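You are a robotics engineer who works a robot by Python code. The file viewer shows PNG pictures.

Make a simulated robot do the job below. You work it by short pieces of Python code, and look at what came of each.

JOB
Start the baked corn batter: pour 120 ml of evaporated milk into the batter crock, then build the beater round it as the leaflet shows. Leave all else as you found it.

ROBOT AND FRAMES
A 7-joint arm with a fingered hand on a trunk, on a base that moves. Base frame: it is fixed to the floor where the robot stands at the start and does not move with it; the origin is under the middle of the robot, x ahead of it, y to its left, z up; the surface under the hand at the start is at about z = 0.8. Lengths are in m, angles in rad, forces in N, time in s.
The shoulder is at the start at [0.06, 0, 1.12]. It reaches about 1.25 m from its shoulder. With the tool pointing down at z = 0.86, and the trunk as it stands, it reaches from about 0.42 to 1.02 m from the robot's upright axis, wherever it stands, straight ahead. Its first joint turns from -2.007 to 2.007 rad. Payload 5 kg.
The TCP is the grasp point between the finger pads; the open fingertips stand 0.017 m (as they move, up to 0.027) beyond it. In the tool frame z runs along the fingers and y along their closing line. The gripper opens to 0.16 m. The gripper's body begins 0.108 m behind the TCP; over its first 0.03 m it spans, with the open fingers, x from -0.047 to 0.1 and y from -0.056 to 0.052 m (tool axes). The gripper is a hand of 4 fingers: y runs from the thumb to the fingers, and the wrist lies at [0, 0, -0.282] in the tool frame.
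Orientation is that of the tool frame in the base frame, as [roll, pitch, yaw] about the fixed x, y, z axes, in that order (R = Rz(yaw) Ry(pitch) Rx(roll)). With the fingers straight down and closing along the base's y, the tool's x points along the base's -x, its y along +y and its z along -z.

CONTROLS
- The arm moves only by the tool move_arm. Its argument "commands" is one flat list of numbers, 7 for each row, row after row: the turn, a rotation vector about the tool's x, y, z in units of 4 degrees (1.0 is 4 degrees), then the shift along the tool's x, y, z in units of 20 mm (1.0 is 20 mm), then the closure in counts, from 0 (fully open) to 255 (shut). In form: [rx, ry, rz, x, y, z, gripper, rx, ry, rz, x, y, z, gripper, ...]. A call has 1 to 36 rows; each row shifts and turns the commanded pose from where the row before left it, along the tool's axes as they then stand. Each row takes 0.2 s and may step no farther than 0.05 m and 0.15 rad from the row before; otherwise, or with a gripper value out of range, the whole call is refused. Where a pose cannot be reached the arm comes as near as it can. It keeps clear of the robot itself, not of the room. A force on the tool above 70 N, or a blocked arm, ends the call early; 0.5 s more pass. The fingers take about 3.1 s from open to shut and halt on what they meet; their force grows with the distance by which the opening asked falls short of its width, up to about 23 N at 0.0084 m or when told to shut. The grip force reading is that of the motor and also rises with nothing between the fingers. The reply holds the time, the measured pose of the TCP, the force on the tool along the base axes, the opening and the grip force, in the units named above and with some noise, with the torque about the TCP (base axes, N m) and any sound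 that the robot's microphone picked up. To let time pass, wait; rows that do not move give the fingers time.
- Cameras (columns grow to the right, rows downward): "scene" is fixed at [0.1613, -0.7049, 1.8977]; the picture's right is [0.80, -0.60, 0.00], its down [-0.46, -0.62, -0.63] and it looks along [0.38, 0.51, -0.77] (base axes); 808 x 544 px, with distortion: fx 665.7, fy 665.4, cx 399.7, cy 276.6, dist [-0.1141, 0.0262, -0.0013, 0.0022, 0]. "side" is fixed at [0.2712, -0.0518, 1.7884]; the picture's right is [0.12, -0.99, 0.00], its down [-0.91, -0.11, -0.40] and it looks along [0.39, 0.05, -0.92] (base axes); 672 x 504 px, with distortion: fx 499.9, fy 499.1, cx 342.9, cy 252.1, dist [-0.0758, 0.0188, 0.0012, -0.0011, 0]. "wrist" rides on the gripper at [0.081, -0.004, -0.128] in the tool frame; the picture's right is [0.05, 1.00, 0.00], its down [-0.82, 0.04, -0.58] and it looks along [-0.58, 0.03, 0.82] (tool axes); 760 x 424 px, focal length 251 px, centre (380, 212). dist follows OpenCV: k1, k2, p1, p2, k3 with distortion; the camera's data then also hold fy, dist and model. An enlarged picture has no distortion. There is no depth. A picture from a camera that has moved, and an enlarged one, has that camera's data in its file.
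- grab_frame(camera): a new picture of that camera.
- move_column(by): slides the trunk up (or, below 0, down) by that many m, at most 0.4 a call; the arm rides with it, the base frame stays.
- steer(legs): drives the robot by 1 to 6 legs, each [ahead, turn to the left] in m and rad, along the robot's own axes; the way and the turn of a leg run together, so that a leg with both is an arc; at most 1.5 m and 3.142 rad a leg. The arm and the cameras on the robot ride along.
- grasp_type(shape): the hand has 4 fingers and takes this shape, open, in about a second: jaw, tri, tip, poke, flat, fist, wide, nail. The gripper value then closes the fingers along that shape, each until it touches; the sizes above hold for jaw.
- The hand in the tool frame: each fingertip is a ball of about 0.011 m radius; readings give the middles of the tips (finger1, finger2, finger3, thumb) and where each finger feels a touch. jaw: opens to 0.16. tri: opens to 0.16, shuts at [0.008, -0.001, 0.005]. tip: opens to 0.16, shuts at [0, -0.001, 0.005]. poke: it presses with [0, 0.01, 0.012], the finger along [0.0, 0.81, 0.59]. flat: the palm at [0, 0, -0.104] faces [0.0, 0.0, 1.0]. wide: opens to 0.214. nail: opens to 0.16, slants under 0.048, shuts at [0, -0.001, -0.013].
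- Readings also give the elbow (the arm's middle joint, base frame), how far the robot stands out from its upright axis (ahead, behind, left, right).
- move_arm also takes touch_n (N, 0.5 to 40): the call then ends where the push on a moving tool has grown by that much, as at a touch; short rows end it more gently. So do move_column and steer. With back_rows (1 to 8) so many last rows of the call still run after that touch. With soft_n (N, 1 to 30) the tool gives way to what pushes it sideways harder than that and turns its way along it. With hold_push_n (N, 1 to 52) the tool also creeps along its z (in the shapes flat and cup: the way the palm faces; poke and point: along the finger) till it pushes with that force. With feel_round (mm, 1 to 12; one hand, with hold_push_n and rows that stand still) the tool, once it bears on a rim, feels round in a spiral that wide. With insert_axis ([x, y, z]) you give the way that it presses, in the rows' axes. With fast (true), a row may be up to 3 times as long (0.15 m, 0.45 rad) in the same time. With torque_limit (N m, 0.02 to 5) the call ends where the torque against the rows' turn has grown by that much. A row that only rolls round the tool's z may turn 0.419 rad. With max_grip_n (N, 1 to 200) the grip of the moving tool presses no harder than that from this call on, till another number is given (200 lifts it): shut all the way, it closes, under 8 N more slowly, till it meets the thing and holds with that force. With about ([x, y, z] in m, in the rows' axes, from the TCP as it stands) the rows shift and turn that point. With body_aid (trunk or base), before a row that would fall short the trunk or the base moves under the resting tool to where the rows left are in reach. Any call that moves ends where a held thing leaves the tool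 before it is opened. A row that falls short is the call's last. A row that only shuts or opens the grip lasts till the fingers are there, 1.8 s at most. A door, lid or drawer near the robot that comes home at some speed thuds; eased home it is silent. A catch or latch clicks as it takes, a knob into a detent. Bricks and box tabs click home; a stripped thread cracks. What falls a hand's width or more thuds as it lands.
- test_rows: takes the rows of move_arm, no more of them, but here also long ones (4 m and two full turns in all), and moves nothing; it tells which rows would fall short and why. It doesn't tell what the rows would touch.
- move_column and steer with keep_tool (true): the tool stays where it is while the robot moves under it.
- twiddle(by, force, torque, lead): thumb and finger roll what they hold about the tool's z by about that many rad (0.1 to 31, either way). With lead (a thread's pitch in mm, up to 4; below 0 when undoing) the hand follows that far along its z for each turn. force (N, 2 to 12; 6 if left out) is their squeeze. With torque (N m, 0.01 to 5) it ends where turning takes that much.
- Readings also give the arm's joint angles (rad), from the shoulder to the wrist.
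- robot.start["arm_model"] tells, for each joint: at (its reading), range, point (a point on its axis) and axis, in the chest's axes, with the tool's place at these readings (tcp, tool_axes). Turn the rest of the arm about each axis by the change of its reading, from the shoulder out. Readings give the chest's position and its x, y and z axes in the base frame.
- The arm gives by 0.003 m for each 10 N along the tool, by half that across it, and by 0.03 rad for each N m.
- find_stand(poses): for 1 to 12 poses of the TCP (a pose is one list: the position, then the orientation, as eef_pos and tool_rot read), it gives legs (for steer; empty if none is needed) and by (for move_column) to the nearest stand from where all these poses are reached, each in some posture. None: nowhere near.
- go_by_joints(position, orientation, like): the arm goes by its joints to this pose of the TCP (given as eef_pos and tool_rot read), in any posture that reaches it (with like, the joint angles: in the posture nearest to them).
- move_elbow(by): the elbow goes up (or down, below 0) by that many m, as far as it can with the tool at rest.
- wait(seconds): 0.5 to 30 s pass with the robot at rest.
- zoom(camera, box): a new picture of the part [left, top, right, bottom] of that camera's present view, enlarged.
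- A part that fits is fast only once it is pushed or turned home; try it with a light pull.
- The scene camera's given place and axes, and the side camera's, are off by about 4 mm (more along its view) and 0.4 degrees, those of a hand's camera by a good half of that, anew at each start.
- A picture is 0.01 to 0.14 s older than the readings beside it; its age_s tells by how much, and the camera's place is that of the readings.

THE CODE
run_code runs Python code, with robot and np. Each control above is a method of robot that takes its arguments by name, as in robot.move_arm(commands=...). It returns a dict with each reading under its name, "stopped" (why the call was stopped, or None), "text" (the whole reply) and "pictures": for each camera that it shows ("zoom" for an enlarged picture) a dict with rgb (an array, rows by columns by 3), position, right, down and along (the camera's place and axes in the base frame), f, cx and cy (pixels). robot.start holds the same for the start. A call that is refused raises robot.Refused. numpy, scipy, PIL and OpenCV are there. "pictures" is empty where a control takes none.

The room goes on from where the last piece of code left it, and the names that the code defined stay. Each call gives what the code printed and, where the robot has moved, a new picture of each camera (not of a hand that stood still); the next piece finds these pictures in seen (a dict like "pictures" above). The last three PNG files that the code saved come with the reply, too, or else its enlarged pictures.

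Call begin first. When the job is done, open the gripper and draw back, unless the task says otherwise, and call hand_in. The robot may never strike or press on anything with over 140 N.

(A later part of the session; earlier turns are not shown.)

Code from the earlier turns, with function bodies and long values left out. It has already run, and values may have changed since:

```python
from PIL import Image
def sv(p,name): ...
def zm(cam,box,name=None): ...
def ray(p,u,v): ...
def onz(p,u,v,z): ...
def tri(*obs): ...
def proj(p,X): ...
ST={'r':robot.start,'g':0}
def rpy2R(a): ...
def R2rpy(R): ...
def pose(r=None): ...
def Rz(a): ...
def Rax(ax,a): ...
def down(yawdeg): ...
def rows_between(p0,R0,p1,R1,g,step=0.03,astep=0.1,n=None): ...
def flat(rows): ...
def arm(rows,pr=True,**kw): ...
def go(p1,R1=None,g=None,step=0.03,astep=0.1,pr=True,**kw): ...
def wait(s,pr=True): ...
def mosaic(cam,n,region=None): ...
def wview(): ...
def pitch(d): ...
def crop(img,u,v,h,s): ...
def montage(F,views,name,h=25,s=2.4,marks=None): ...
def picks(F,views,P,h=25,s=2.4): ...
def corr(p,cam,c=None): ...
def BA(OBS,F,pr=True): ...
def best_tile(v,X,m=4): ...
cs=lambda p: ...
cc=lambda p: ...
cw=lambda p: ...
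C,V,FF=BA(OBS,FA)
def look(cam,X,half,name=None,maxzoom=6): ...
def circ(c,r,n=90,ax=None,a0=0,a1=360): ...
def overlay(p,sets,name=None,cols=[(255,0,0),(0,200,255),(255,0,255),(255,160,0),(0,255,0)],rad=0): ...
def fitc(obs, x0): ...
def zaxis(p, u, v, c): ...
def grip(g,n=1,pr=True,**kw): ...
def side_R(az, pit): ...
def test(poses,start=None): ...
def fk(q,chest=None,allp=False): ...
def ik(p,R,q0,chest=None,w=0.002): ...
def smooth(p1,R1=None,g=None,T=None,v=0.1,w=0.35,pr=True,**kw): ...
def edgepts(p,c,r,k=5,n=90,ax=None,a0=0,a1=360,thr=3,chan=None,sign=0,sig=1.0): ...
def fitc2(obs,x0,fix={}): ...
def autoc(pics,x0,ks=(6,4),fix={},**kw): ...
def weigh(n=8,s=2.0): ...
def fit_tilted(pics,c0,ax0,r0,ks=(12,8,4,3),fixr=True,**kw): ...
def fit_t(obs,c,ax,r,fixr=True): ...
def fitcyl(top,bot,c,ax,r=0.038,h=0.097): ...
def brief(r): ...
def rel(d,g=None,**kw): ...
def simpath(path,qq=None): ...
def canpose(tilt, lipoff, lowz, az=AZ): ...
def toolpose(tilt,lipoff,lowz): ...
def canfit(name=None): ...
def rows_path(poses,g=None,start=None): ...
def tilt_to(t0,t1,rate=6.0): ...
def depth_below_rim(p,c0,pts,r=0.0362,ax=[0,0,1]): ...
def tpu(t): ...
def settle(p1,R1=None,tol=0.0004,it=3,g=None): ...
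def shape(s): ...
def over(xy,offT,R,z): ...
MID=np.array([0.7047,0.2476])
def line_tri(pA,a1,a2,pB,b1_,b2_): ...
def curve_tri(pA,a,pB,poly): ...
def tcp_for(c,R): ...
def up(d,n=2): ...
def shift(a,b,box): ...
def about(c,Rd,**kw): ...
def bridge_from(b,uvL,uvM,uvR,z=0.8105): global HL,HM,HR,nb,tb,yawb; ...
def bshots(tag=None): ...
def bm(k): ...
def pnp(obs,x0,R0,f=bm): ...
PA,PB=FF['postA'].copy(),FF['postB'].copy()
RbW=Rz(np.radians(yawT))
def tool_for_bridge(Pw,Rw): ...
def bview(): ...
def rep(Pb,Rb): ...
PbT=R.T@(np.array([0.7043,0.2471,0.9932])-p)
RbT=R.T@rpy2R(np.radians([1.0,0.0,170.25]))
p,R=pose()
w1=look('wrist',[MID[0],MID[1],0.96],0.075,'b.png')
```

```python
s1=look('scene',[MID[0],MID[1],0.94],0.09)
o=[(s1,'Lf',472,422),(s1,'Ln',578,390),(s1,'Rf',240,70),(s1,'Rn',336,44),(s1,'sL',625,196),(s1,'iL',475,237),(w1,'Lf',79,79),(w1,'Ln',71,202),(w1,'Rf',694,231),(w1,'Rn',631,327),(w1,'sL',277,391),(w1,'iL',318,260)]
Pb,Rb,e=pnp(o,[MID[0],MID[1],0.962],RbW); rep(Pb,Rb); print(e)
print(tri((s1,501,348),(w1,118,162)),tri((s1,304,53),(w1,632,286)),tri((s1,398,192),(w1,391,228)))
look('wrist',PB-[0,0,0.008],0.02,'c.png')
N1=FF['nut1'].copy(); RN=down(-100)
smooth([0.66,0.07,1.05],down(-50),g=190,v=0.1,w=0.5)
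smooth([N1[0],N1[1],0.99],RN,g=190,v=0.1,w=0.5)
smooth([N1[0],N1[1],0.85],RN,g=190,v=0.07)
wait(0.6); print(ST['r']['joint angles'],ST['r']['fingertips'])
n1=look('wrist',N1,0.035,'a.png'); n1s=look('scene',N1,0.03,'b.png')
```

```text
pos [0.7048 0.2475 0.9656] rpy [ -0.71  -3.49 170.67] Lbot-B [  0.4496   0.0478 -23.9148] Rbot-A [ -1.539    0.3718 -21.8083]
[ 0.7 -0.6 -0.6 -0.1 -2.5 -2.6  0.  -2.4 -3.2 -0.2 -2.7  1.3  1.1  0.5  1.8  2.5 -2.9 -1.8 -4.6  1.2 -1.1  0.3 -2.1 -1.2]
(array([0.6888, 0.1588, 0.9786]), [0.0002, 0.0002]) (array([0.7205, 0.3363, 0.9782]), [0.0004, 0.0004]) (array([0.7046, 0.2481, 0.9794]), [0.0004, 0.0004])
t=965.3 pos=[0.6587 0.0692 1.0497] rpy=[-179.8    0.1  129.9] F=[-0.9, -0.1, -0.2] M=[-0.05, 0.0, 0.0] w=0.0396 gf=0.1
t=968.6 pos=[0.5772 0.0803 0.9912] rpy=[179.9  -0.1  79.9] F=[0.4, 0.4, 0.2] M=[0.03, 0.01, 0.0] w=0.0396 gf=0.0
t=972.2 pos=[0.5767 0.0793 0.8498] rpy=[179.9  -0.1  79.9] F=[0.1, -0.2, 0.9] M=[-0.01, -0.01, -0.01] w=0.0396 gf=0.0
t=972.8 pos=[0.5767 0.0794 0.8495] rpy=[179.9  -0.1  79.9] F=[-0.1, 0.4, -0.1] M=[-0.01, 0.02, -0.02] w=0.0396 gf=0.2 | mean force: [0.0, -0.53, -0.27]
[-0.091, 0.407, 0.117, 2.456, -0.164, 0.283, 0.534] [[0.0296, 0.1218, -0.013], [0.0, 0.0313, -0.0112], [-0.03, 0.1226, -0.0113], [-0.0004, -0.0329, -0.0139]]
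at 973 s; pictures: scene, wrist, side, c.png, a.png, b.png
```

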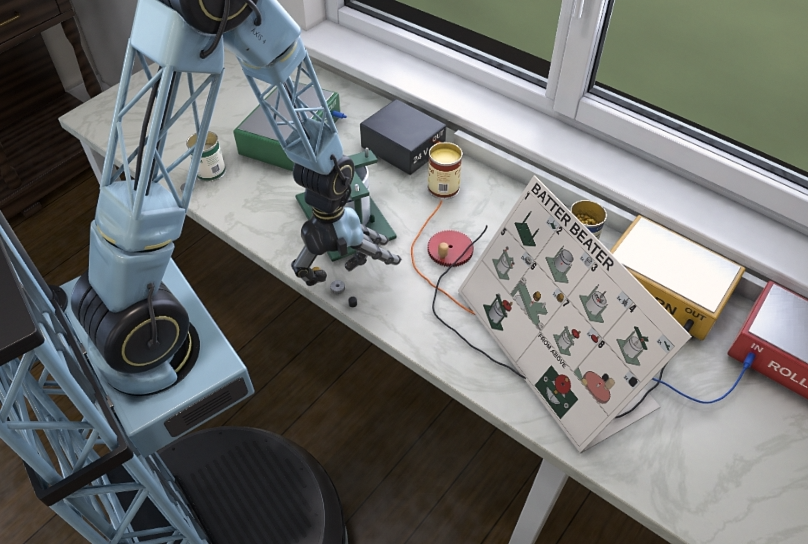

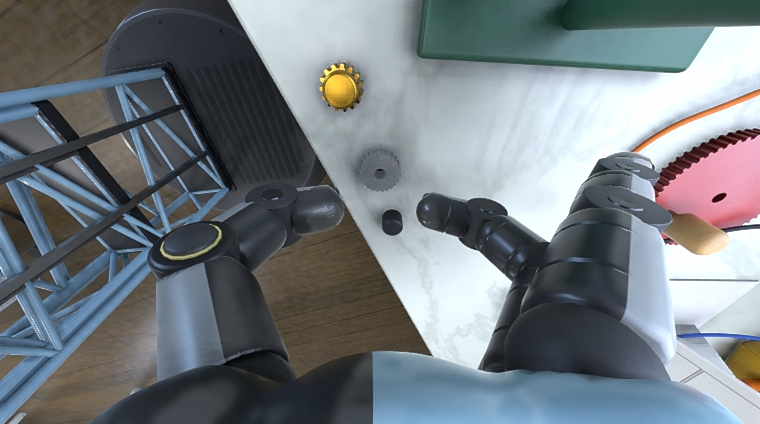

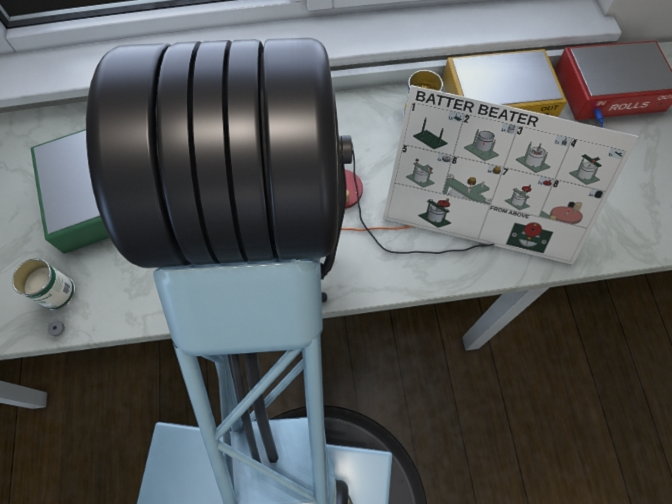

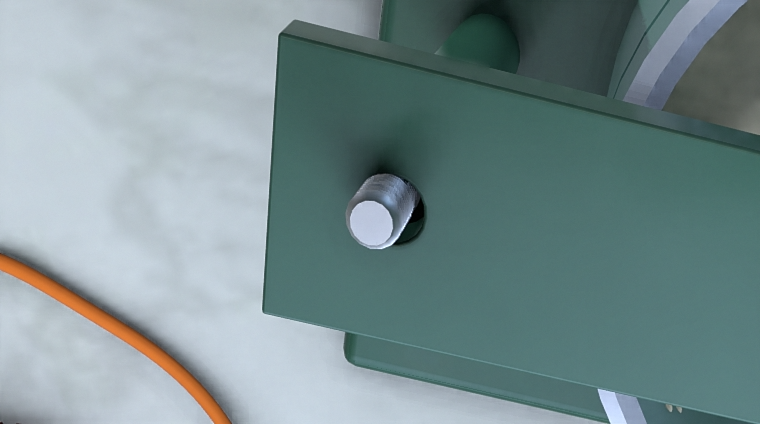

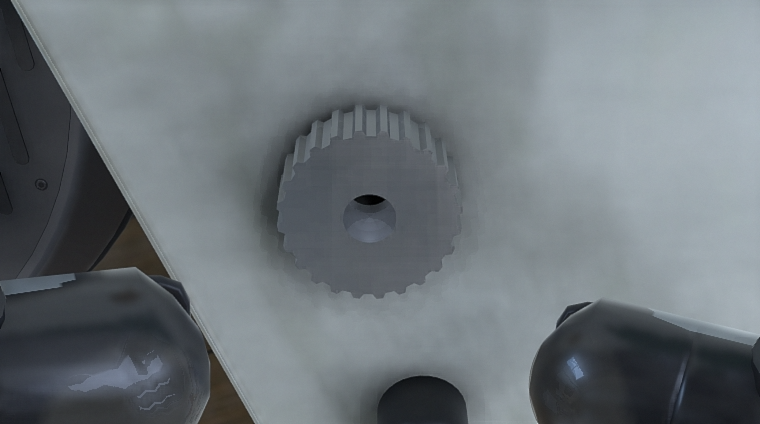

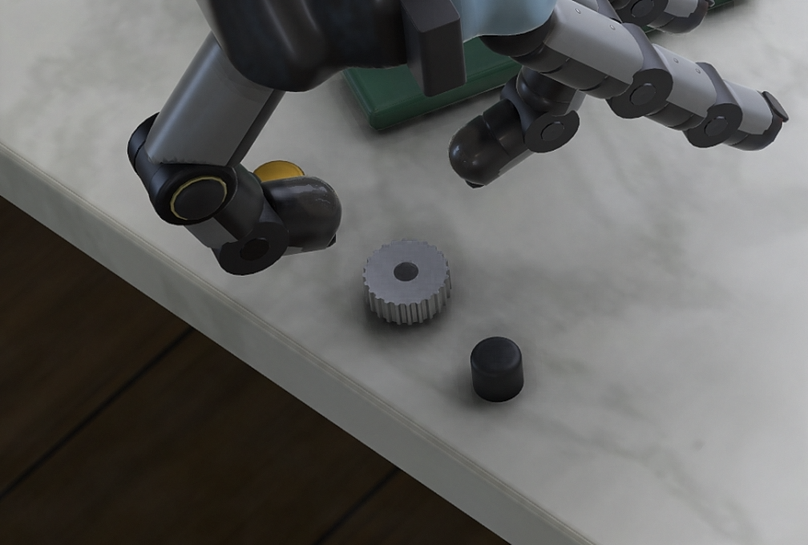

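```python
c=tri((n1,370,219),(n1s,406,271)); print(c); N1=c[0]
print('dia',np.linalg.norm(onz(n1,277,215,N1[2])-onz(n1,462,215,N1[2])),'hole',np.linalg.norm(onz(n1,344,219,N1[2])-onz(n1,396,219,N1[2])))
Nw=onz(n1,370,219,0.8125); print(Nw)
G=Nw+0.001*RN[:,1]
go([G[0],G[1],0.812],RN,g=188,step=0.006); wait(0.5,False)
go([G[0],G[1],0.795],RN,step=0.0015,touch_n=3); wait(0.5)
p,R=pose(); print('nut in tool',R.T@(Nw-p),ST['r']['fingertips'])
n1=look('wrist',Nw,0.035,'a.png')
```

```text
(array([0.5756, 0.0787, 0.8139]), [0.0006, 0.0006])
dia 0.03033611813496217 hole 0.008546337372958863
[0.575  0.0782 0.8125]
t=974.6 pos=[0.576  0.0791 0.8093] rpy=[180.   -0.1  79.9] F=[-0.2, 0.2, 0.4] M=[0.01, 0.02, 0.02] w=0.0396 gf=0.2
t=977.6 pos=[0.5753 0.0785 0.7997] rpy=[179.9  -0.1  80.3] F=[-0.3, -0.5, 0.1] M=[-0.01, 0.02, -0.01] w=0.0416 gf=0.0 STOP:stopped in row 10: the force on the tool changed by as much as was asked; the commanded pose now lies on the r
t=978.1 pos=[0.5748 0.0786 0.7981] rpy=[179.9  -0.2  80.4] F=[-0.1, -0.1, 0.6] M=[0.03, 0.01, 0.02] w=0.0417 gf=0.0 | mean force: [0.23, 0.33, 0.49] | touch: [None, [-0.0022, 0.0264, -0.0013], None, None]
nut in tool [-0.0003  0.0003 -0.0144] [[0.0296, 0.1218, -0.013], [-0.0003, 0.0317, -0.0124], [-0.03, 0.1226, -0.0113], [-0.0001, -0.0338, -0.0139]]
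at 978 s; pictures: scene, wrist, side, a.png
```

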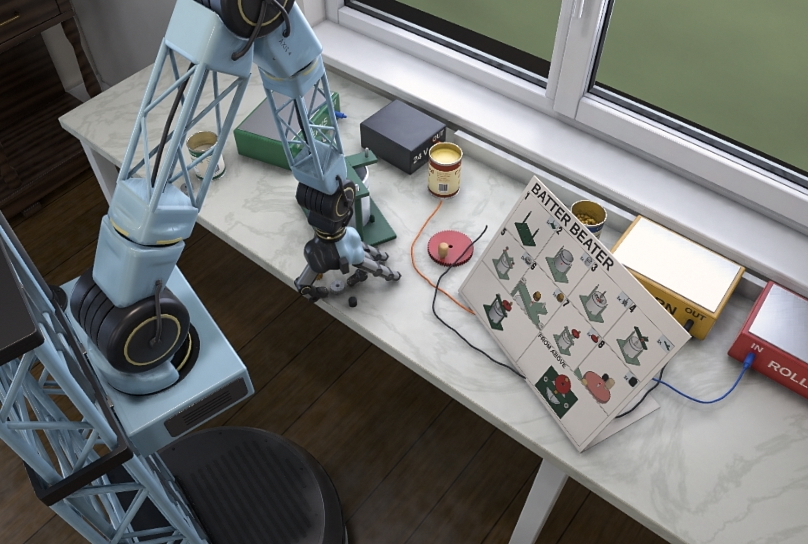

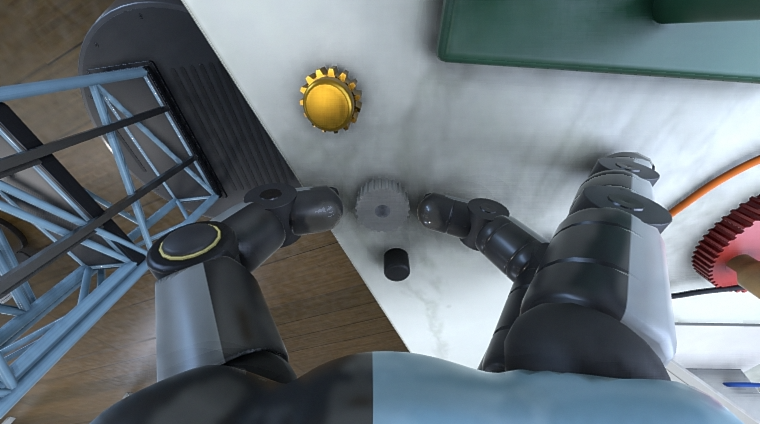

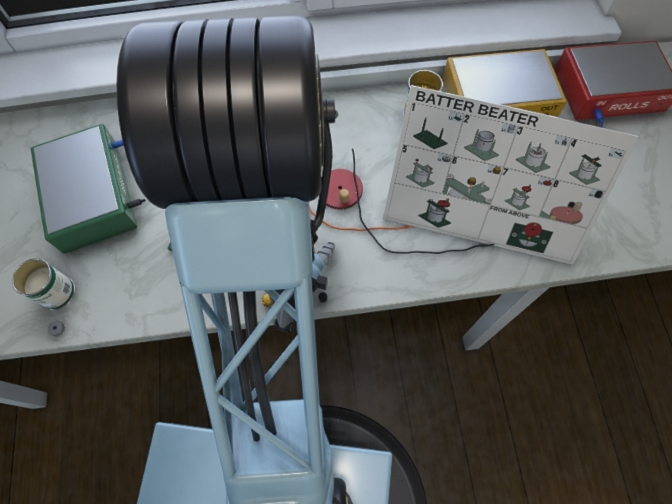

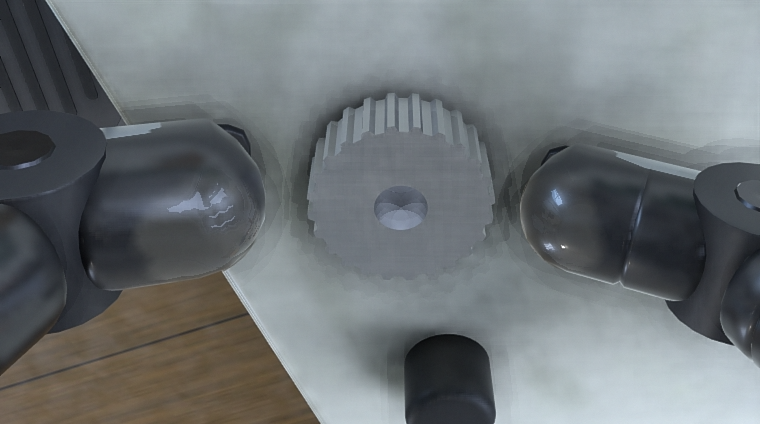

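```python
r=arm([[0,0,0,0,0,0,222]]*4,max_grip_n=7,hold_push_n=3); print(r['fingertips'])
p,R=pose(); r=go(p+[0,0,0.02],None,step=0.005); wait(1.5); print(ST['r']['fingertips'])
p,R=pose(); n1=look('wrist',p+[0,0,0.01],0.03,'a.png'); n1s=look('scene',p,0.03,'b.png')
```

```text
t=980.5 pos=[0.5767 0.0771 0.8016] rpy=[178.8   0.1  80.3] F=[2.0, -0.3, 5.4] M=[-0.09, -0.74, 0.0] w=0.0239 gf=6.4 | mean force: [3.44, -0.26, 6.51] | touch: [[0.0304, 0.1109, 0.0055], [0.0013, 0.0141, -0.0123], [-0.0299, 0.1115, 0.0057], [0.0, -0.0165, -0.0145]]
[[0.031, 0.1112, -0.0032], [0.0004, 0.022, -0.0113], [-0.0299, 0.1117, -0.0031], [0.0002, -0.0257, -0.0141]]
t=981.7 pos=[0.5745 0.078  0.8198] rpy=[-179.9   -0.1   80.4] F=[0.0, 0.2, -1.0] M=[-0.02, -0.03, 0.0] w=0.0238 gf=6.6 | touch: [None, [0.0007, 0.0137, -0.012], None, [0.0009, -0.0164, -0.0142]]
t=983.2 pos=[0.5744 0.0779 0.8197] rpy=[-179.9   -0.1   80.4] F=[0.1, -0.3, -0.2] M=[0.02, 0.03, 0.01] w=0.0238 gf=6.8 | mean force: [0.06, -0.17, -0.58] | touch: [None, [0.0011, 0.0144, -0.0127], None, [-0.0003, -0.0167, -0.0141]]
[[0.0308, 0.0956, 0.0049], [-0.0003, 0.022, -0.0119], [-0.0301, 0.1082, -0.0022], [0.0002, -0.0257, -0.0141]]
at 983 s; pictures: scene, wrist, side, a.png, b.png
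```

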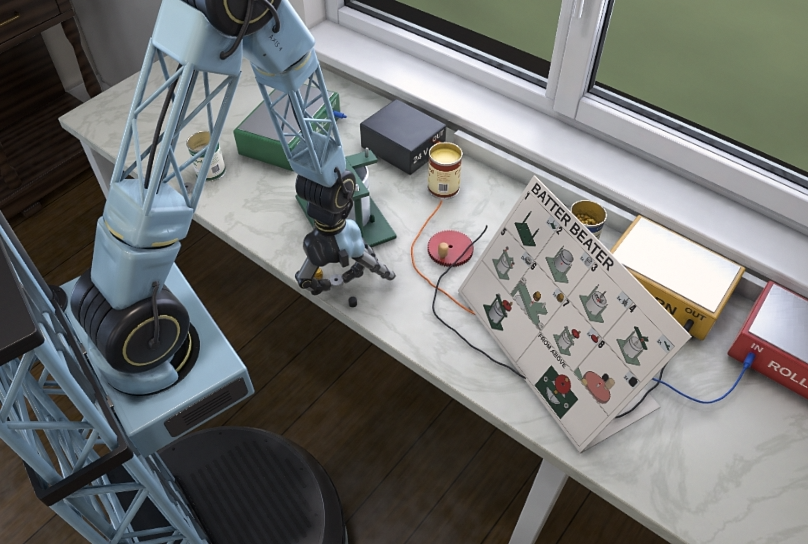

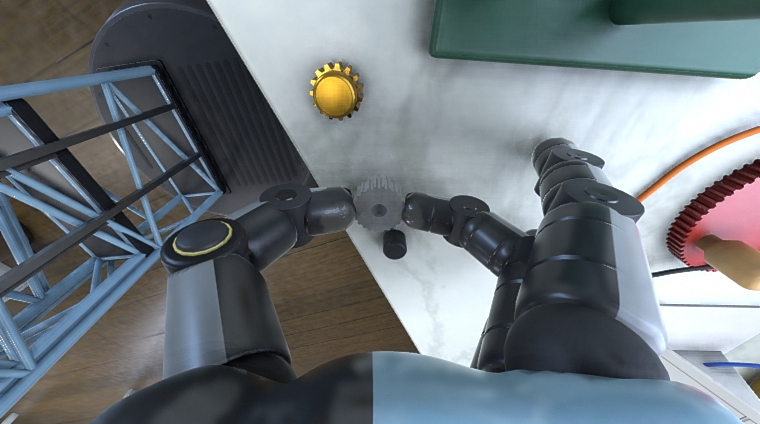

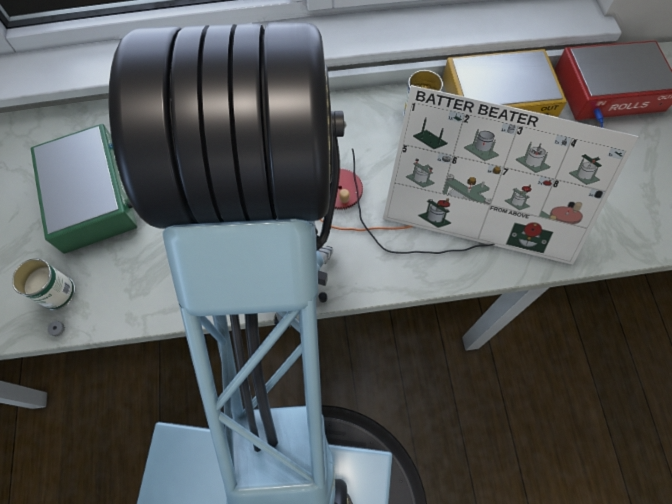

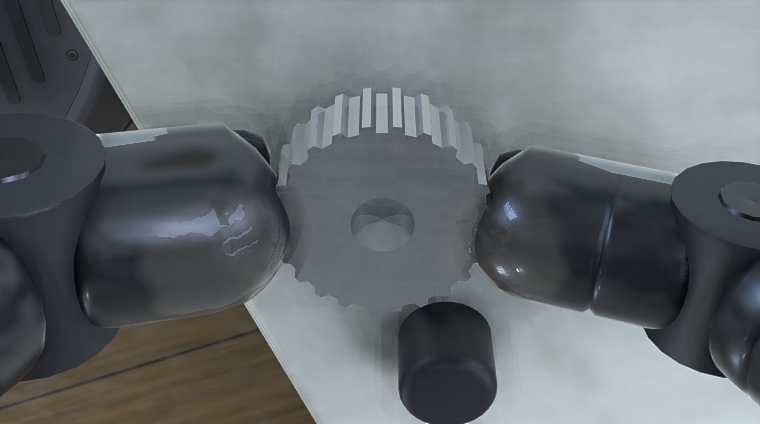

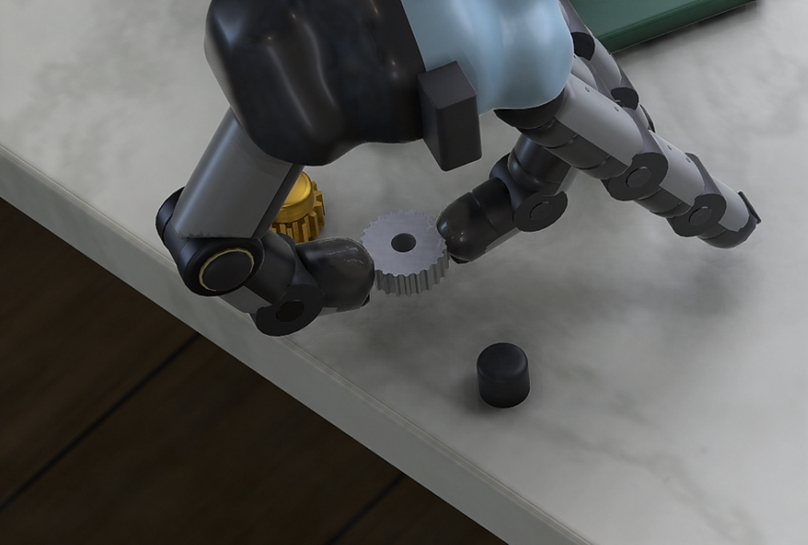

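```python
nz=lambda: zm('wrist',[316,175,443,246])
a=nz(); wait(6); b=nz(); print(shift(a,b,(300,120,460,300)))
p,R=pose()
smooth([p[0],p[1],1.0],RN,v=0.07)
smooth([PB[0],PB[1],0.995],RN,v=0.06)
wait(0.6)
b=nz(); print(shift(a,b,(300,120,460,300)))
p,R=pose(); n1=look('wrist',p+[0,0,0.0],0.03,'a.png'); n1s=look('scene',p-[0,0,0.01],0.03,'b.png'); n1d=look('side',p-[0,0,0.01],0.03,'c.png')
```

```text
t=989.2 pos=[0.5744 0.0779 0.8197] rpy=[-179.9   -0.1   80.4] F=[-0.2, -0.4, -0.2] M=[0.0, -0.02, -0.03] w=0.0238 gf=7.0 | mean force: [0.06, 0.0, -0.55] | touch: [None, [0.0005, 0.0143, -0.0126], None, [0.0001, -0.0167, -0.0135]]
(np.int64(0), np.int64(0), 0.99)
t=993.7 pos=[0.5759 0.0774 1.0001] rpy=[-180.    -0.1   79.9] F=[-0.2, -0.1, -1.1] M=[0.03, -0.01, 0.01] w=0.0239 gf=6.8 | touch: [None, [0.0009, 0.0138, -0.0117], None, [-0.0003, -0.0152, -0.0143]]
t=997.7 pos=[0.69   0.1596 0.9946] rpy=[-179.9    0.    79.9] F=[0.4, -0.9, -0.3] M=[0.0, 0.02, -0.02] w=0.0240 gf=6.9 | touch: [None, [0.0016, 0.013, -0.0122], None, [-0.0005, -0.0156, -0.014]]
t=998.3 pos=[0.6898 0.1596 0.9948] rpy=[-180.     0.    79.9] F=[-0.6, 0.3, -0.3] M=[0.01, -0.01, -0.01] w=0.0240 gf=7.0 | mean force: [0.18, -0.2, -0.65] | touch: [None, [0.0005, 0.0127, -0.0112], None, [0.0001, -0.0149, -0.0137]]
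(np.int64(131), np.int64(95), 0.54)
at 998 s; pictures: scene, wrist, side, a.png, b.png, c.png
```

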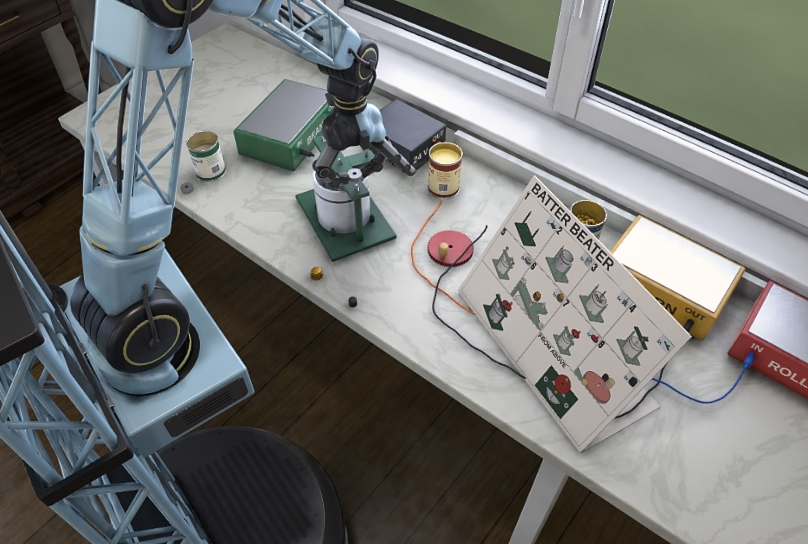

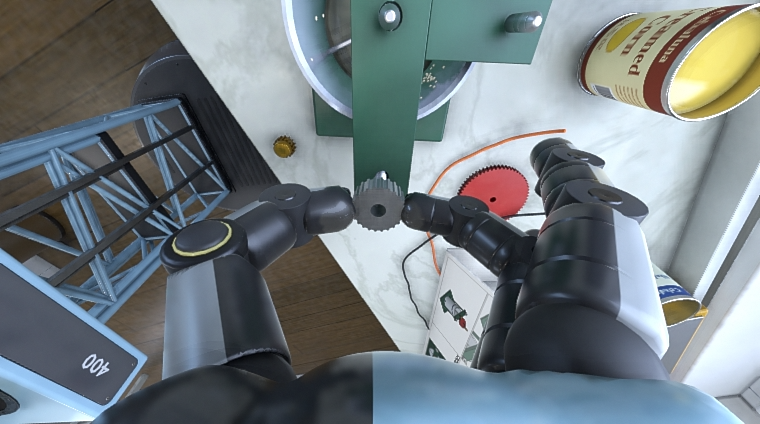

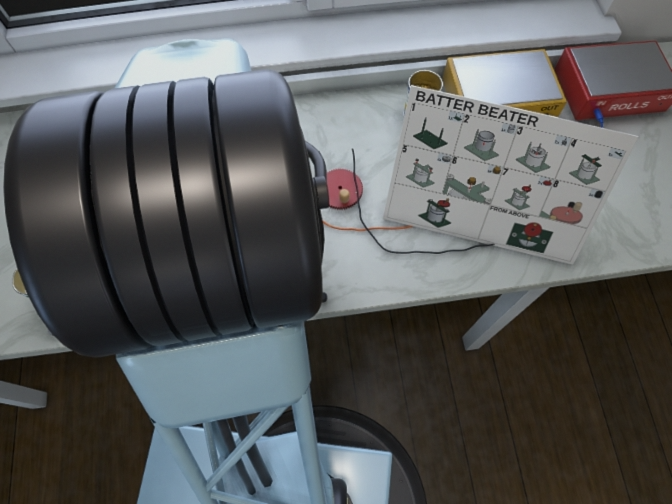

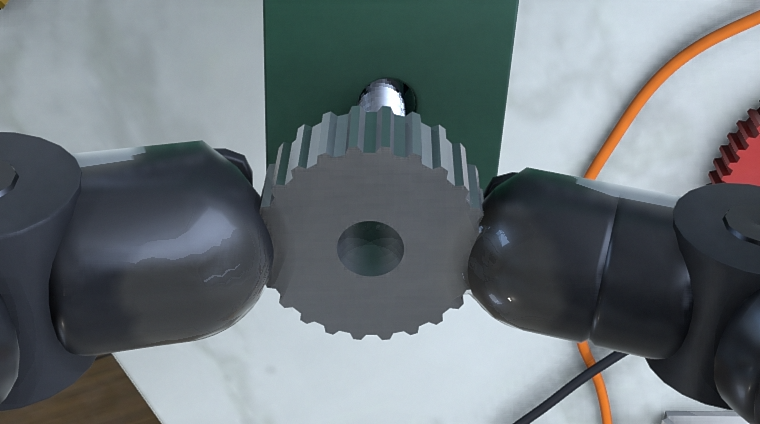

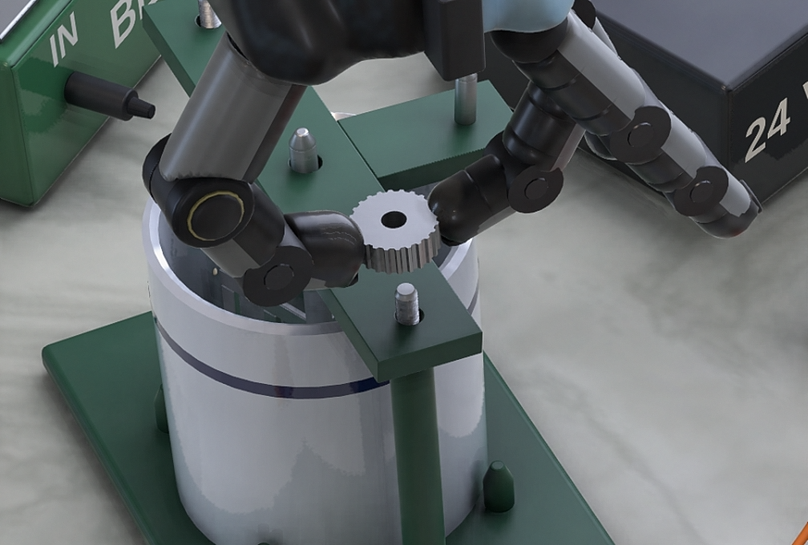

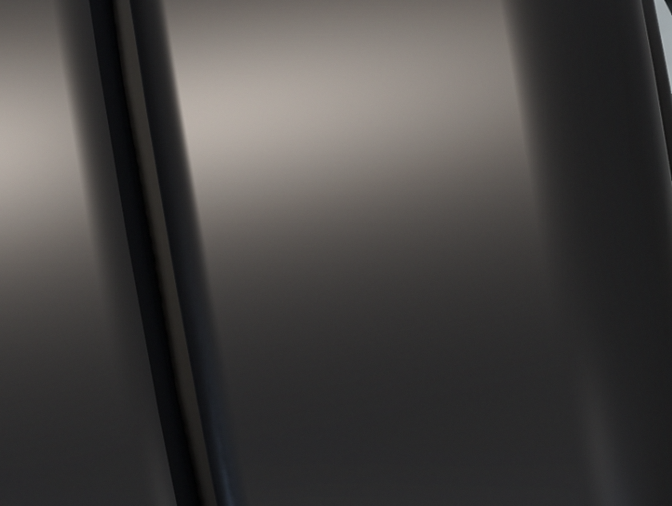

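```python
c=tri((n1,370,248),(n1s,394,219)); print(c,'tool',R.T@(c[0]-p)); print('stud',onz(n1s,405,288,0.9785),PB)
cn,an,rn,e=fit_t([(n1,[(337,248),(404,248),(370,220),(370,276),(346,228),(394,228),(346,268),(394,268)]),(n1s,[(381,219),(407,219),(394,210.5),(394,228)])],c[0],[0,0,1],0.0043,fixr=False); print(cn,an,rn,e)
cn,an,rn,e=fit_t([(n1,[(360,339),(386,339),(335,334),(411,333),(311,322),(434,322),(291,307),(454,306),(378,152),(352,153),(404,157),(327,161),(430,167),(305,174),(452,182),(286,192),(471,202)])],c[0],[0,0,1],0.0152); print(cn,an,rn,e)
print(onz(n1,388,100,0.965),zaxis(n1,383,80,PB))
```

```text
(array([0.6888, 0.1623, 1.0076]), [0.0, 0.0]) tool [ 0.0025 -0.0015 -0.0128]
stud [0.689  0.1588 0.9785] [0.6891 0.1589 0.9784]
[0.6888 0.1622 1.0076] [-0.0025  0.0088  1.    ] 0.004447253367190827 3.397027163208827e-05
[0.6883 0.1554 0.9983] [0.0322 0.0946 0.995 ] 0.0152 5.3586927898474634e-05
[0.6915 0.1618 0.965 ] (np.float64(0.9511), 0.0012)
at 998 s; pictures: none, as the robot has not moved
```

```python
SH=np.array([0.7046,0.2481,0.9794])
w1=cw(zm('wrist',[330,0,457,71])); sv(w1,'a.png'); print(proj(w1,SH),onz(n1s,302,131,0.9794))
print(np.linalg.norm(onz(n1,258,215,1.0076)-onz(n1,482,215,1.0076)),np.linalg.norm(onz(n1s,350,222,1.0076)-onz(n1s,437,216,1.0076)))
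z2=cc(zm('scene',[325,150,405,204])); sv(z2,'b.png'); print(z2['f'])
```

```text
[[349.7263 106.2304]] [0.7052 0.2482 0.9794]
0.028747369689737495 0.02959844006136544
6645.9
at 998 s; pictures: a.png, b.png
```

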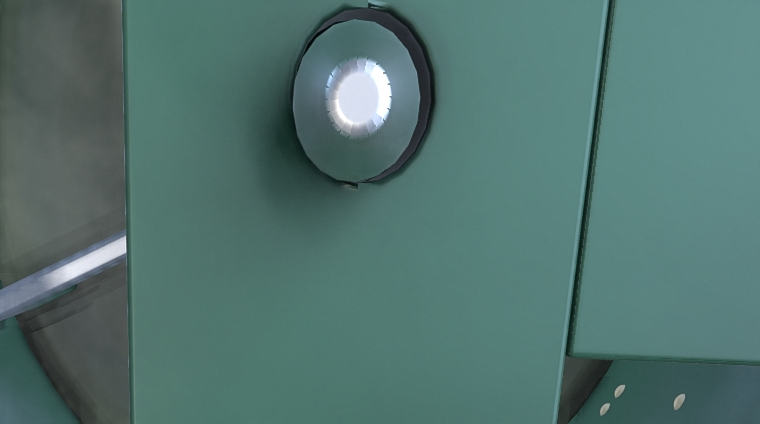

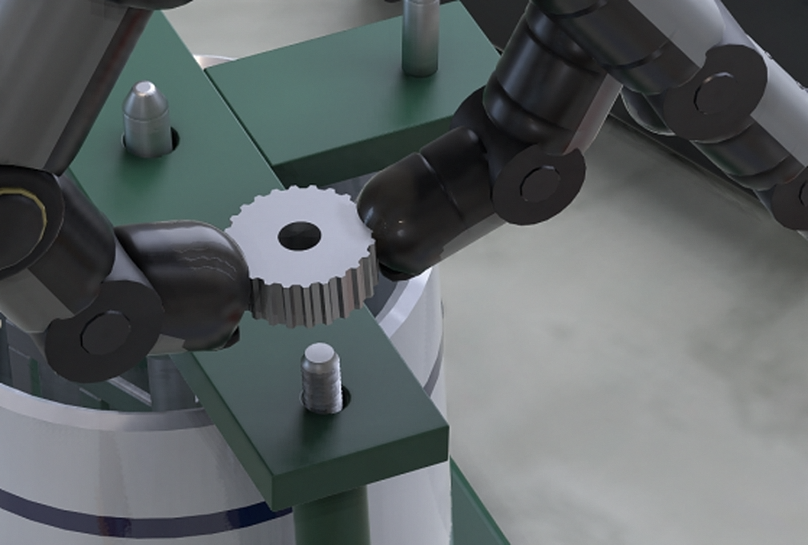

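```python
p,R=pose(); NT=R.T@(np.array([0.6885,0.1617,1.008])-p); print(NT)
def nut_to(xy,zbot,**kw):
    p,R=pose(); t=np.array([xy[0],xy[1],zbot+0.012])-RN@NT; return go(t,RN,**kw)
nut_to(PB,0.9825,step=0.003); wait(0.6)
p,R=pose(); print('nut top by arm',p+R@NT)
n1=look('wrist',p+[0,0,0.0],0.03,'a.png'); z2=cc(zm('scene',[325,150,405,204])); sv(z2,'b.png')
print(proj(z2,[p+R@NT,[PB[0],PB[1],(p+R@NT)[2]]]),proj(n1,[p+R@NT,[PB[0],PB[1],(p+R@NT)[2]]]))
```

```text
[ 0.0018 -0.0017 -0.0132]
t=999.5 pos=[0.6909 0.1567 0.9806] rpy=[-180.    -0.1   79.9] F=[-0.2, -0.3, -0.9] M=[0.0, 0.01, 0.03] w=0.0240 gf=7.1 | touch: [None, [0.0009, 0.0131, -0.0121], None, [0.0005, -0.0164, -0.0139]]
t=1000.1 pos=[0.6907 0.1568 0.9807] rpy=[-180.     0.    79.9] F=[-0.5, 0.9, 0.3] M=[0.04, -0.01, 0.0] w=0.0240 gf=7.2 | mean force: [-0.06, 0.06, -0.26] | touch: [None, [0.0, 0.0127, -0.0126], None, [-0.0003, -0.0158, -0.0138]]
nut top by arm [0.6894 0.1589 0.9939]
[[315.9061 294.2813]
 [314.6651 294.8429]] [[370.0183 252.4809]
 [367.7595 252.6403]]
at 1000 s; pictures: scene, wrist, side, a.png, b.png
```

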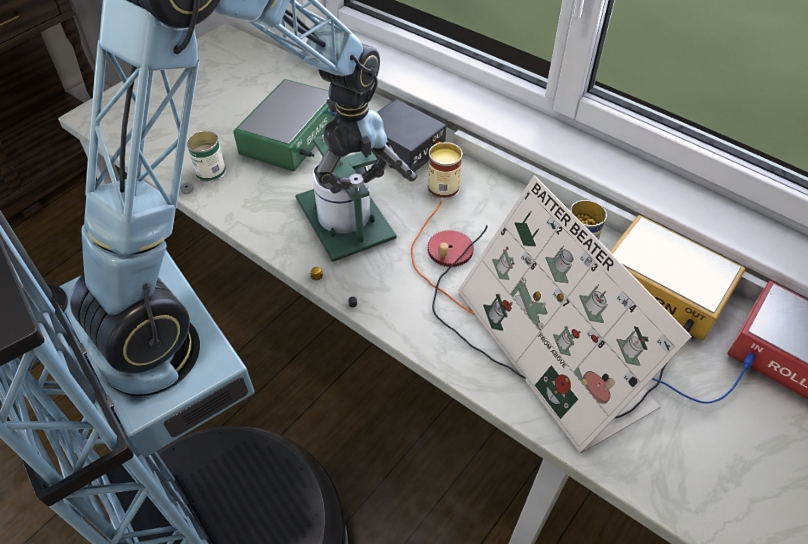

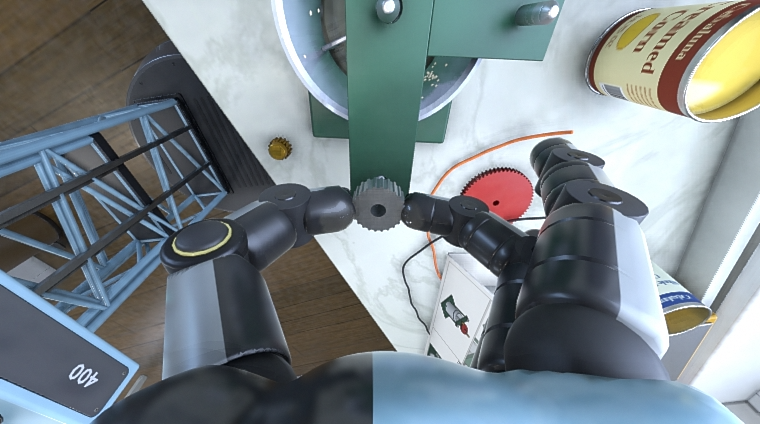

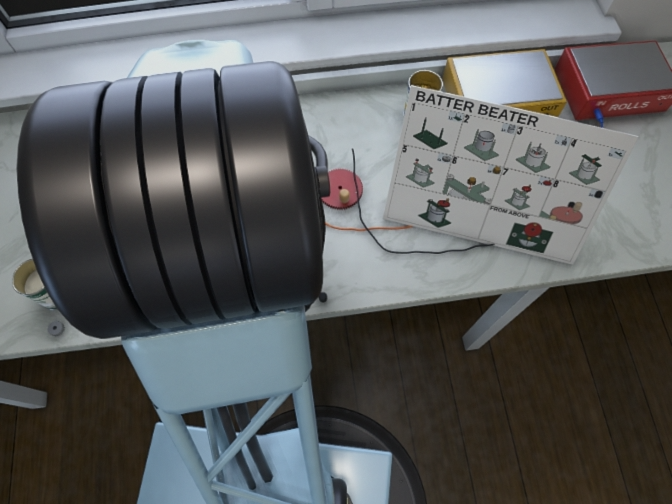

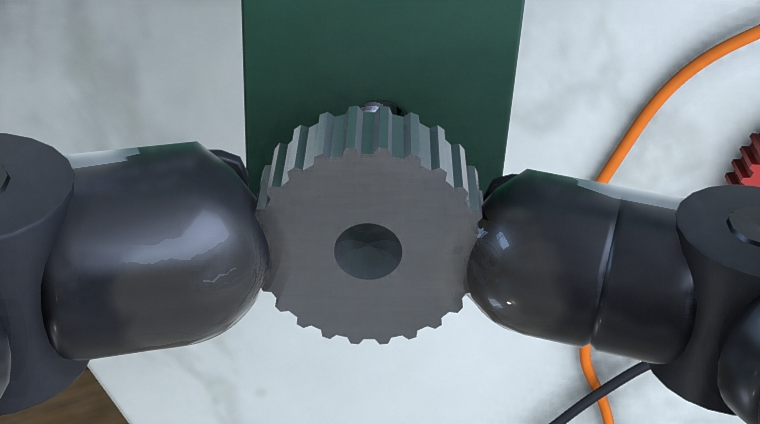

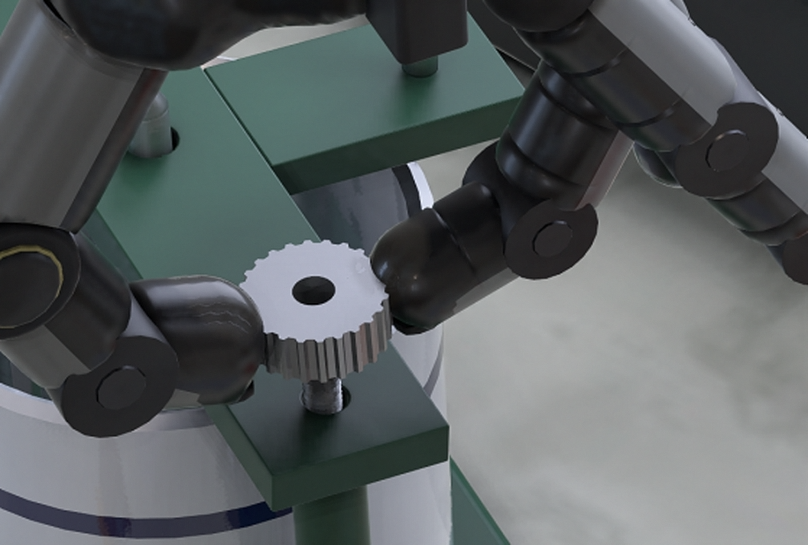

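```python
def nutpics(P,nm=True):
    p,R=pose(); n1=look('wrist',p,0.03,'a.png'); z2=look('scene',[P[0],P[1],0.978],0.03)
    u,v=proj(z2,[P[0],P[1],0.978])[0]; im=crop(z2['rgb'],u,v,110,2.6); Image.fromarray(im).save('b.png')
    return n1,z2
p,R=pose()
r=go(p+[-0.0003,-0.0004,-0.012],RN,step=0.001,touch_n=2.5); wait(0.6)
p,R=pose(); print('nut top by arm',p+R@NT)
n1,z2=nutpics(PB)
```

```text
t=1003.0 pos=[0.691  0.1566 0.9694] rpy=[-179.9    0.    80.4] F=[-1.5, -0.9, 0.0] M=[-0.02, -0.02, 0.02] w=0.0241 gf=7.1 | touch: [None, [0.0011, 0.0127, -0.0119], None, [-0.0002, -0.0166, -0.0139]]
t=1003.6 pos=[0.691  0.1566 0.9696] rpy=[-179.9    0.    80.4] F=[-0.9, -1.0, -2.4] M=[0.04, 0.02, -0.02] w=0.0241 gf=7.1 | mean force: [-0.32, -0.66, -1.19] | touch: [None, [0.0006, 0.0135, -0.0121], None, [-0.0005, -0.0165, -0.0139]]
nut top by arm [0.6897 0.1587 0.9828]
at 1004 s; pictures: scene, wrist, side, a.png, b.png
```

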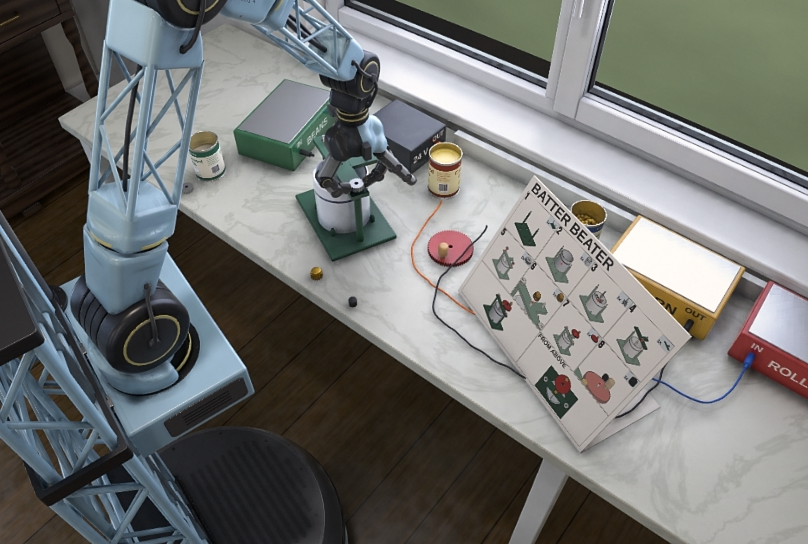

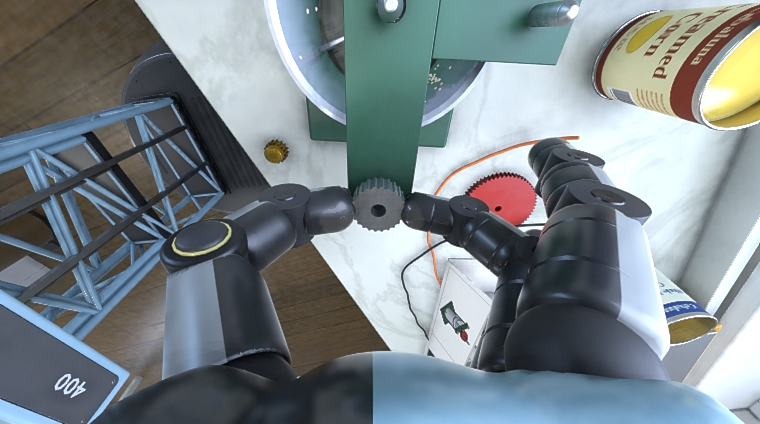

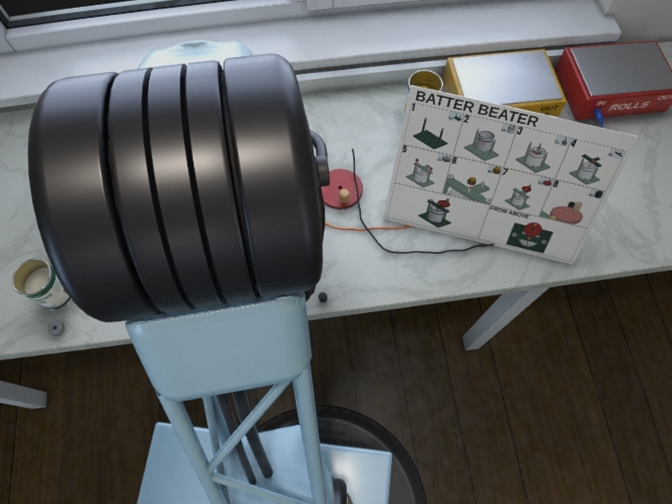

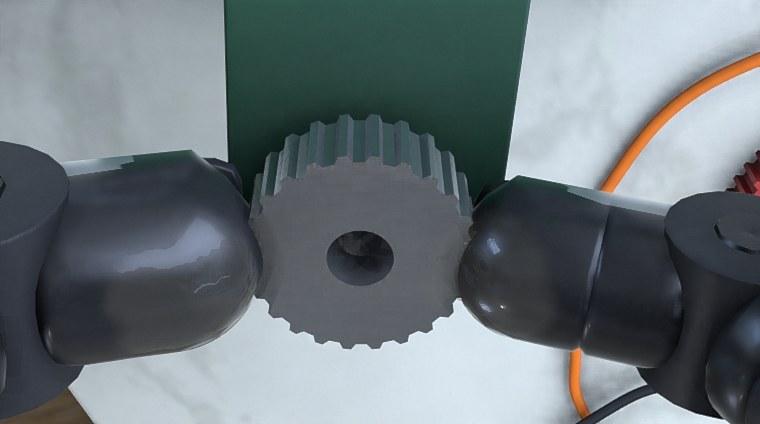

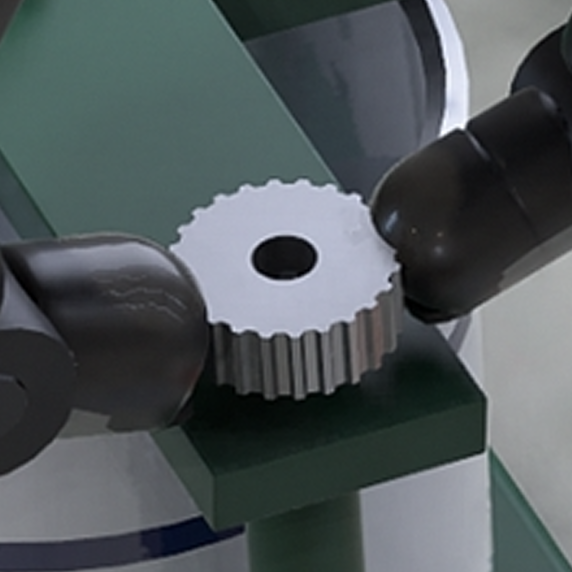

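```python
p,R=pose()
r=go(p+[-0.0003,-0.0002,-0.011],RN,step=0.001,touch_n=3); wait(0.6); print(r['text'])
p,R=pose(); print('nut top by arm',p+R@NT)
n1,z2=nutpics(PB)
```

```text
t=1005.1 pos=[0.6908 0.1575 0.9683] rpy=[-179.9   -0.1   80.4] F=[-0.4, 1.0, 0.1] M=[0.0, 0.01, 0.01] w=0.0250 gf=6.8 STOP:stopped in row 5: the force on the tool changed by as much as was asked; the commanded pose now lies on the ro | touch: [None, [0.0012, 0.0128, -0.012], None, [0.0, -0.0163, -0.0144]]
t=1005.7 pos=[0.6908 0.1575 0.9683] rpy=[-180.    -0.1   80.4] F=[-0.8, -0.2, 1.2] M=[-0.01, -0.02, -0.02] w=0.0250 gf=6.6 | mean force: [-0.29, -0.29, 0.68] | touch: [None, [0.0011, 0.0136, -0.0115], None, [0.0002, -0.0158, -0.0138]]
time: 1005.1
eef_pos: [0.6908, 0.1575, 0.9683]
tool_rot: [-3.139, -0.002, 1.403]
wrist_force: [-0.4, 1.0, 0.1]
moment: [0.0, 0.01, 0.01]
gripper_width: 0.025
gripper_force: 6.8
shape: nail
fingertips: [[0.0299, 0.0944, 0.0044], [-0.0002, 0.0209, -0.0124], [-0.0301, 0.1082, -0.0022], [0.0001, -0.0276, -0.0145]]
touch: [-, [0.0012, 0.0128, -0.012], -, [0.0, -0.0163, -0.0144]]
joint angles: [-0.124, 0.346, 0.201, 2.108, -0.103, 0.696, 0.56]
elbow: [0.3857, 0.036, 1.5748]
joints allow a turn about the tool's z of: [3.491, -4.538]
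trunk travel left (down, up): [-0.476, 0.514]
robot x, y, heading: [0.118, -0.0005, 0.001]
stands out: [0.69, 0.31, 0.35, 0.35]
chest position: [0.1195, 0.0013, 1.121]
chest axes: [[1.0, 0.0001, 0.0], [-0.0001, 1.0, -0.0001], [0.0, 0.0001, 1.0]]
stopped in row 5: the force on the tool changed by as much as was asked; the commanded pose now lies on the row's line, as far along as the tool got
nut top by arm [0.6895 0.1596 0.9815]
at 1006 s; pictures: scene, wrist, side, a.png, b.png
```

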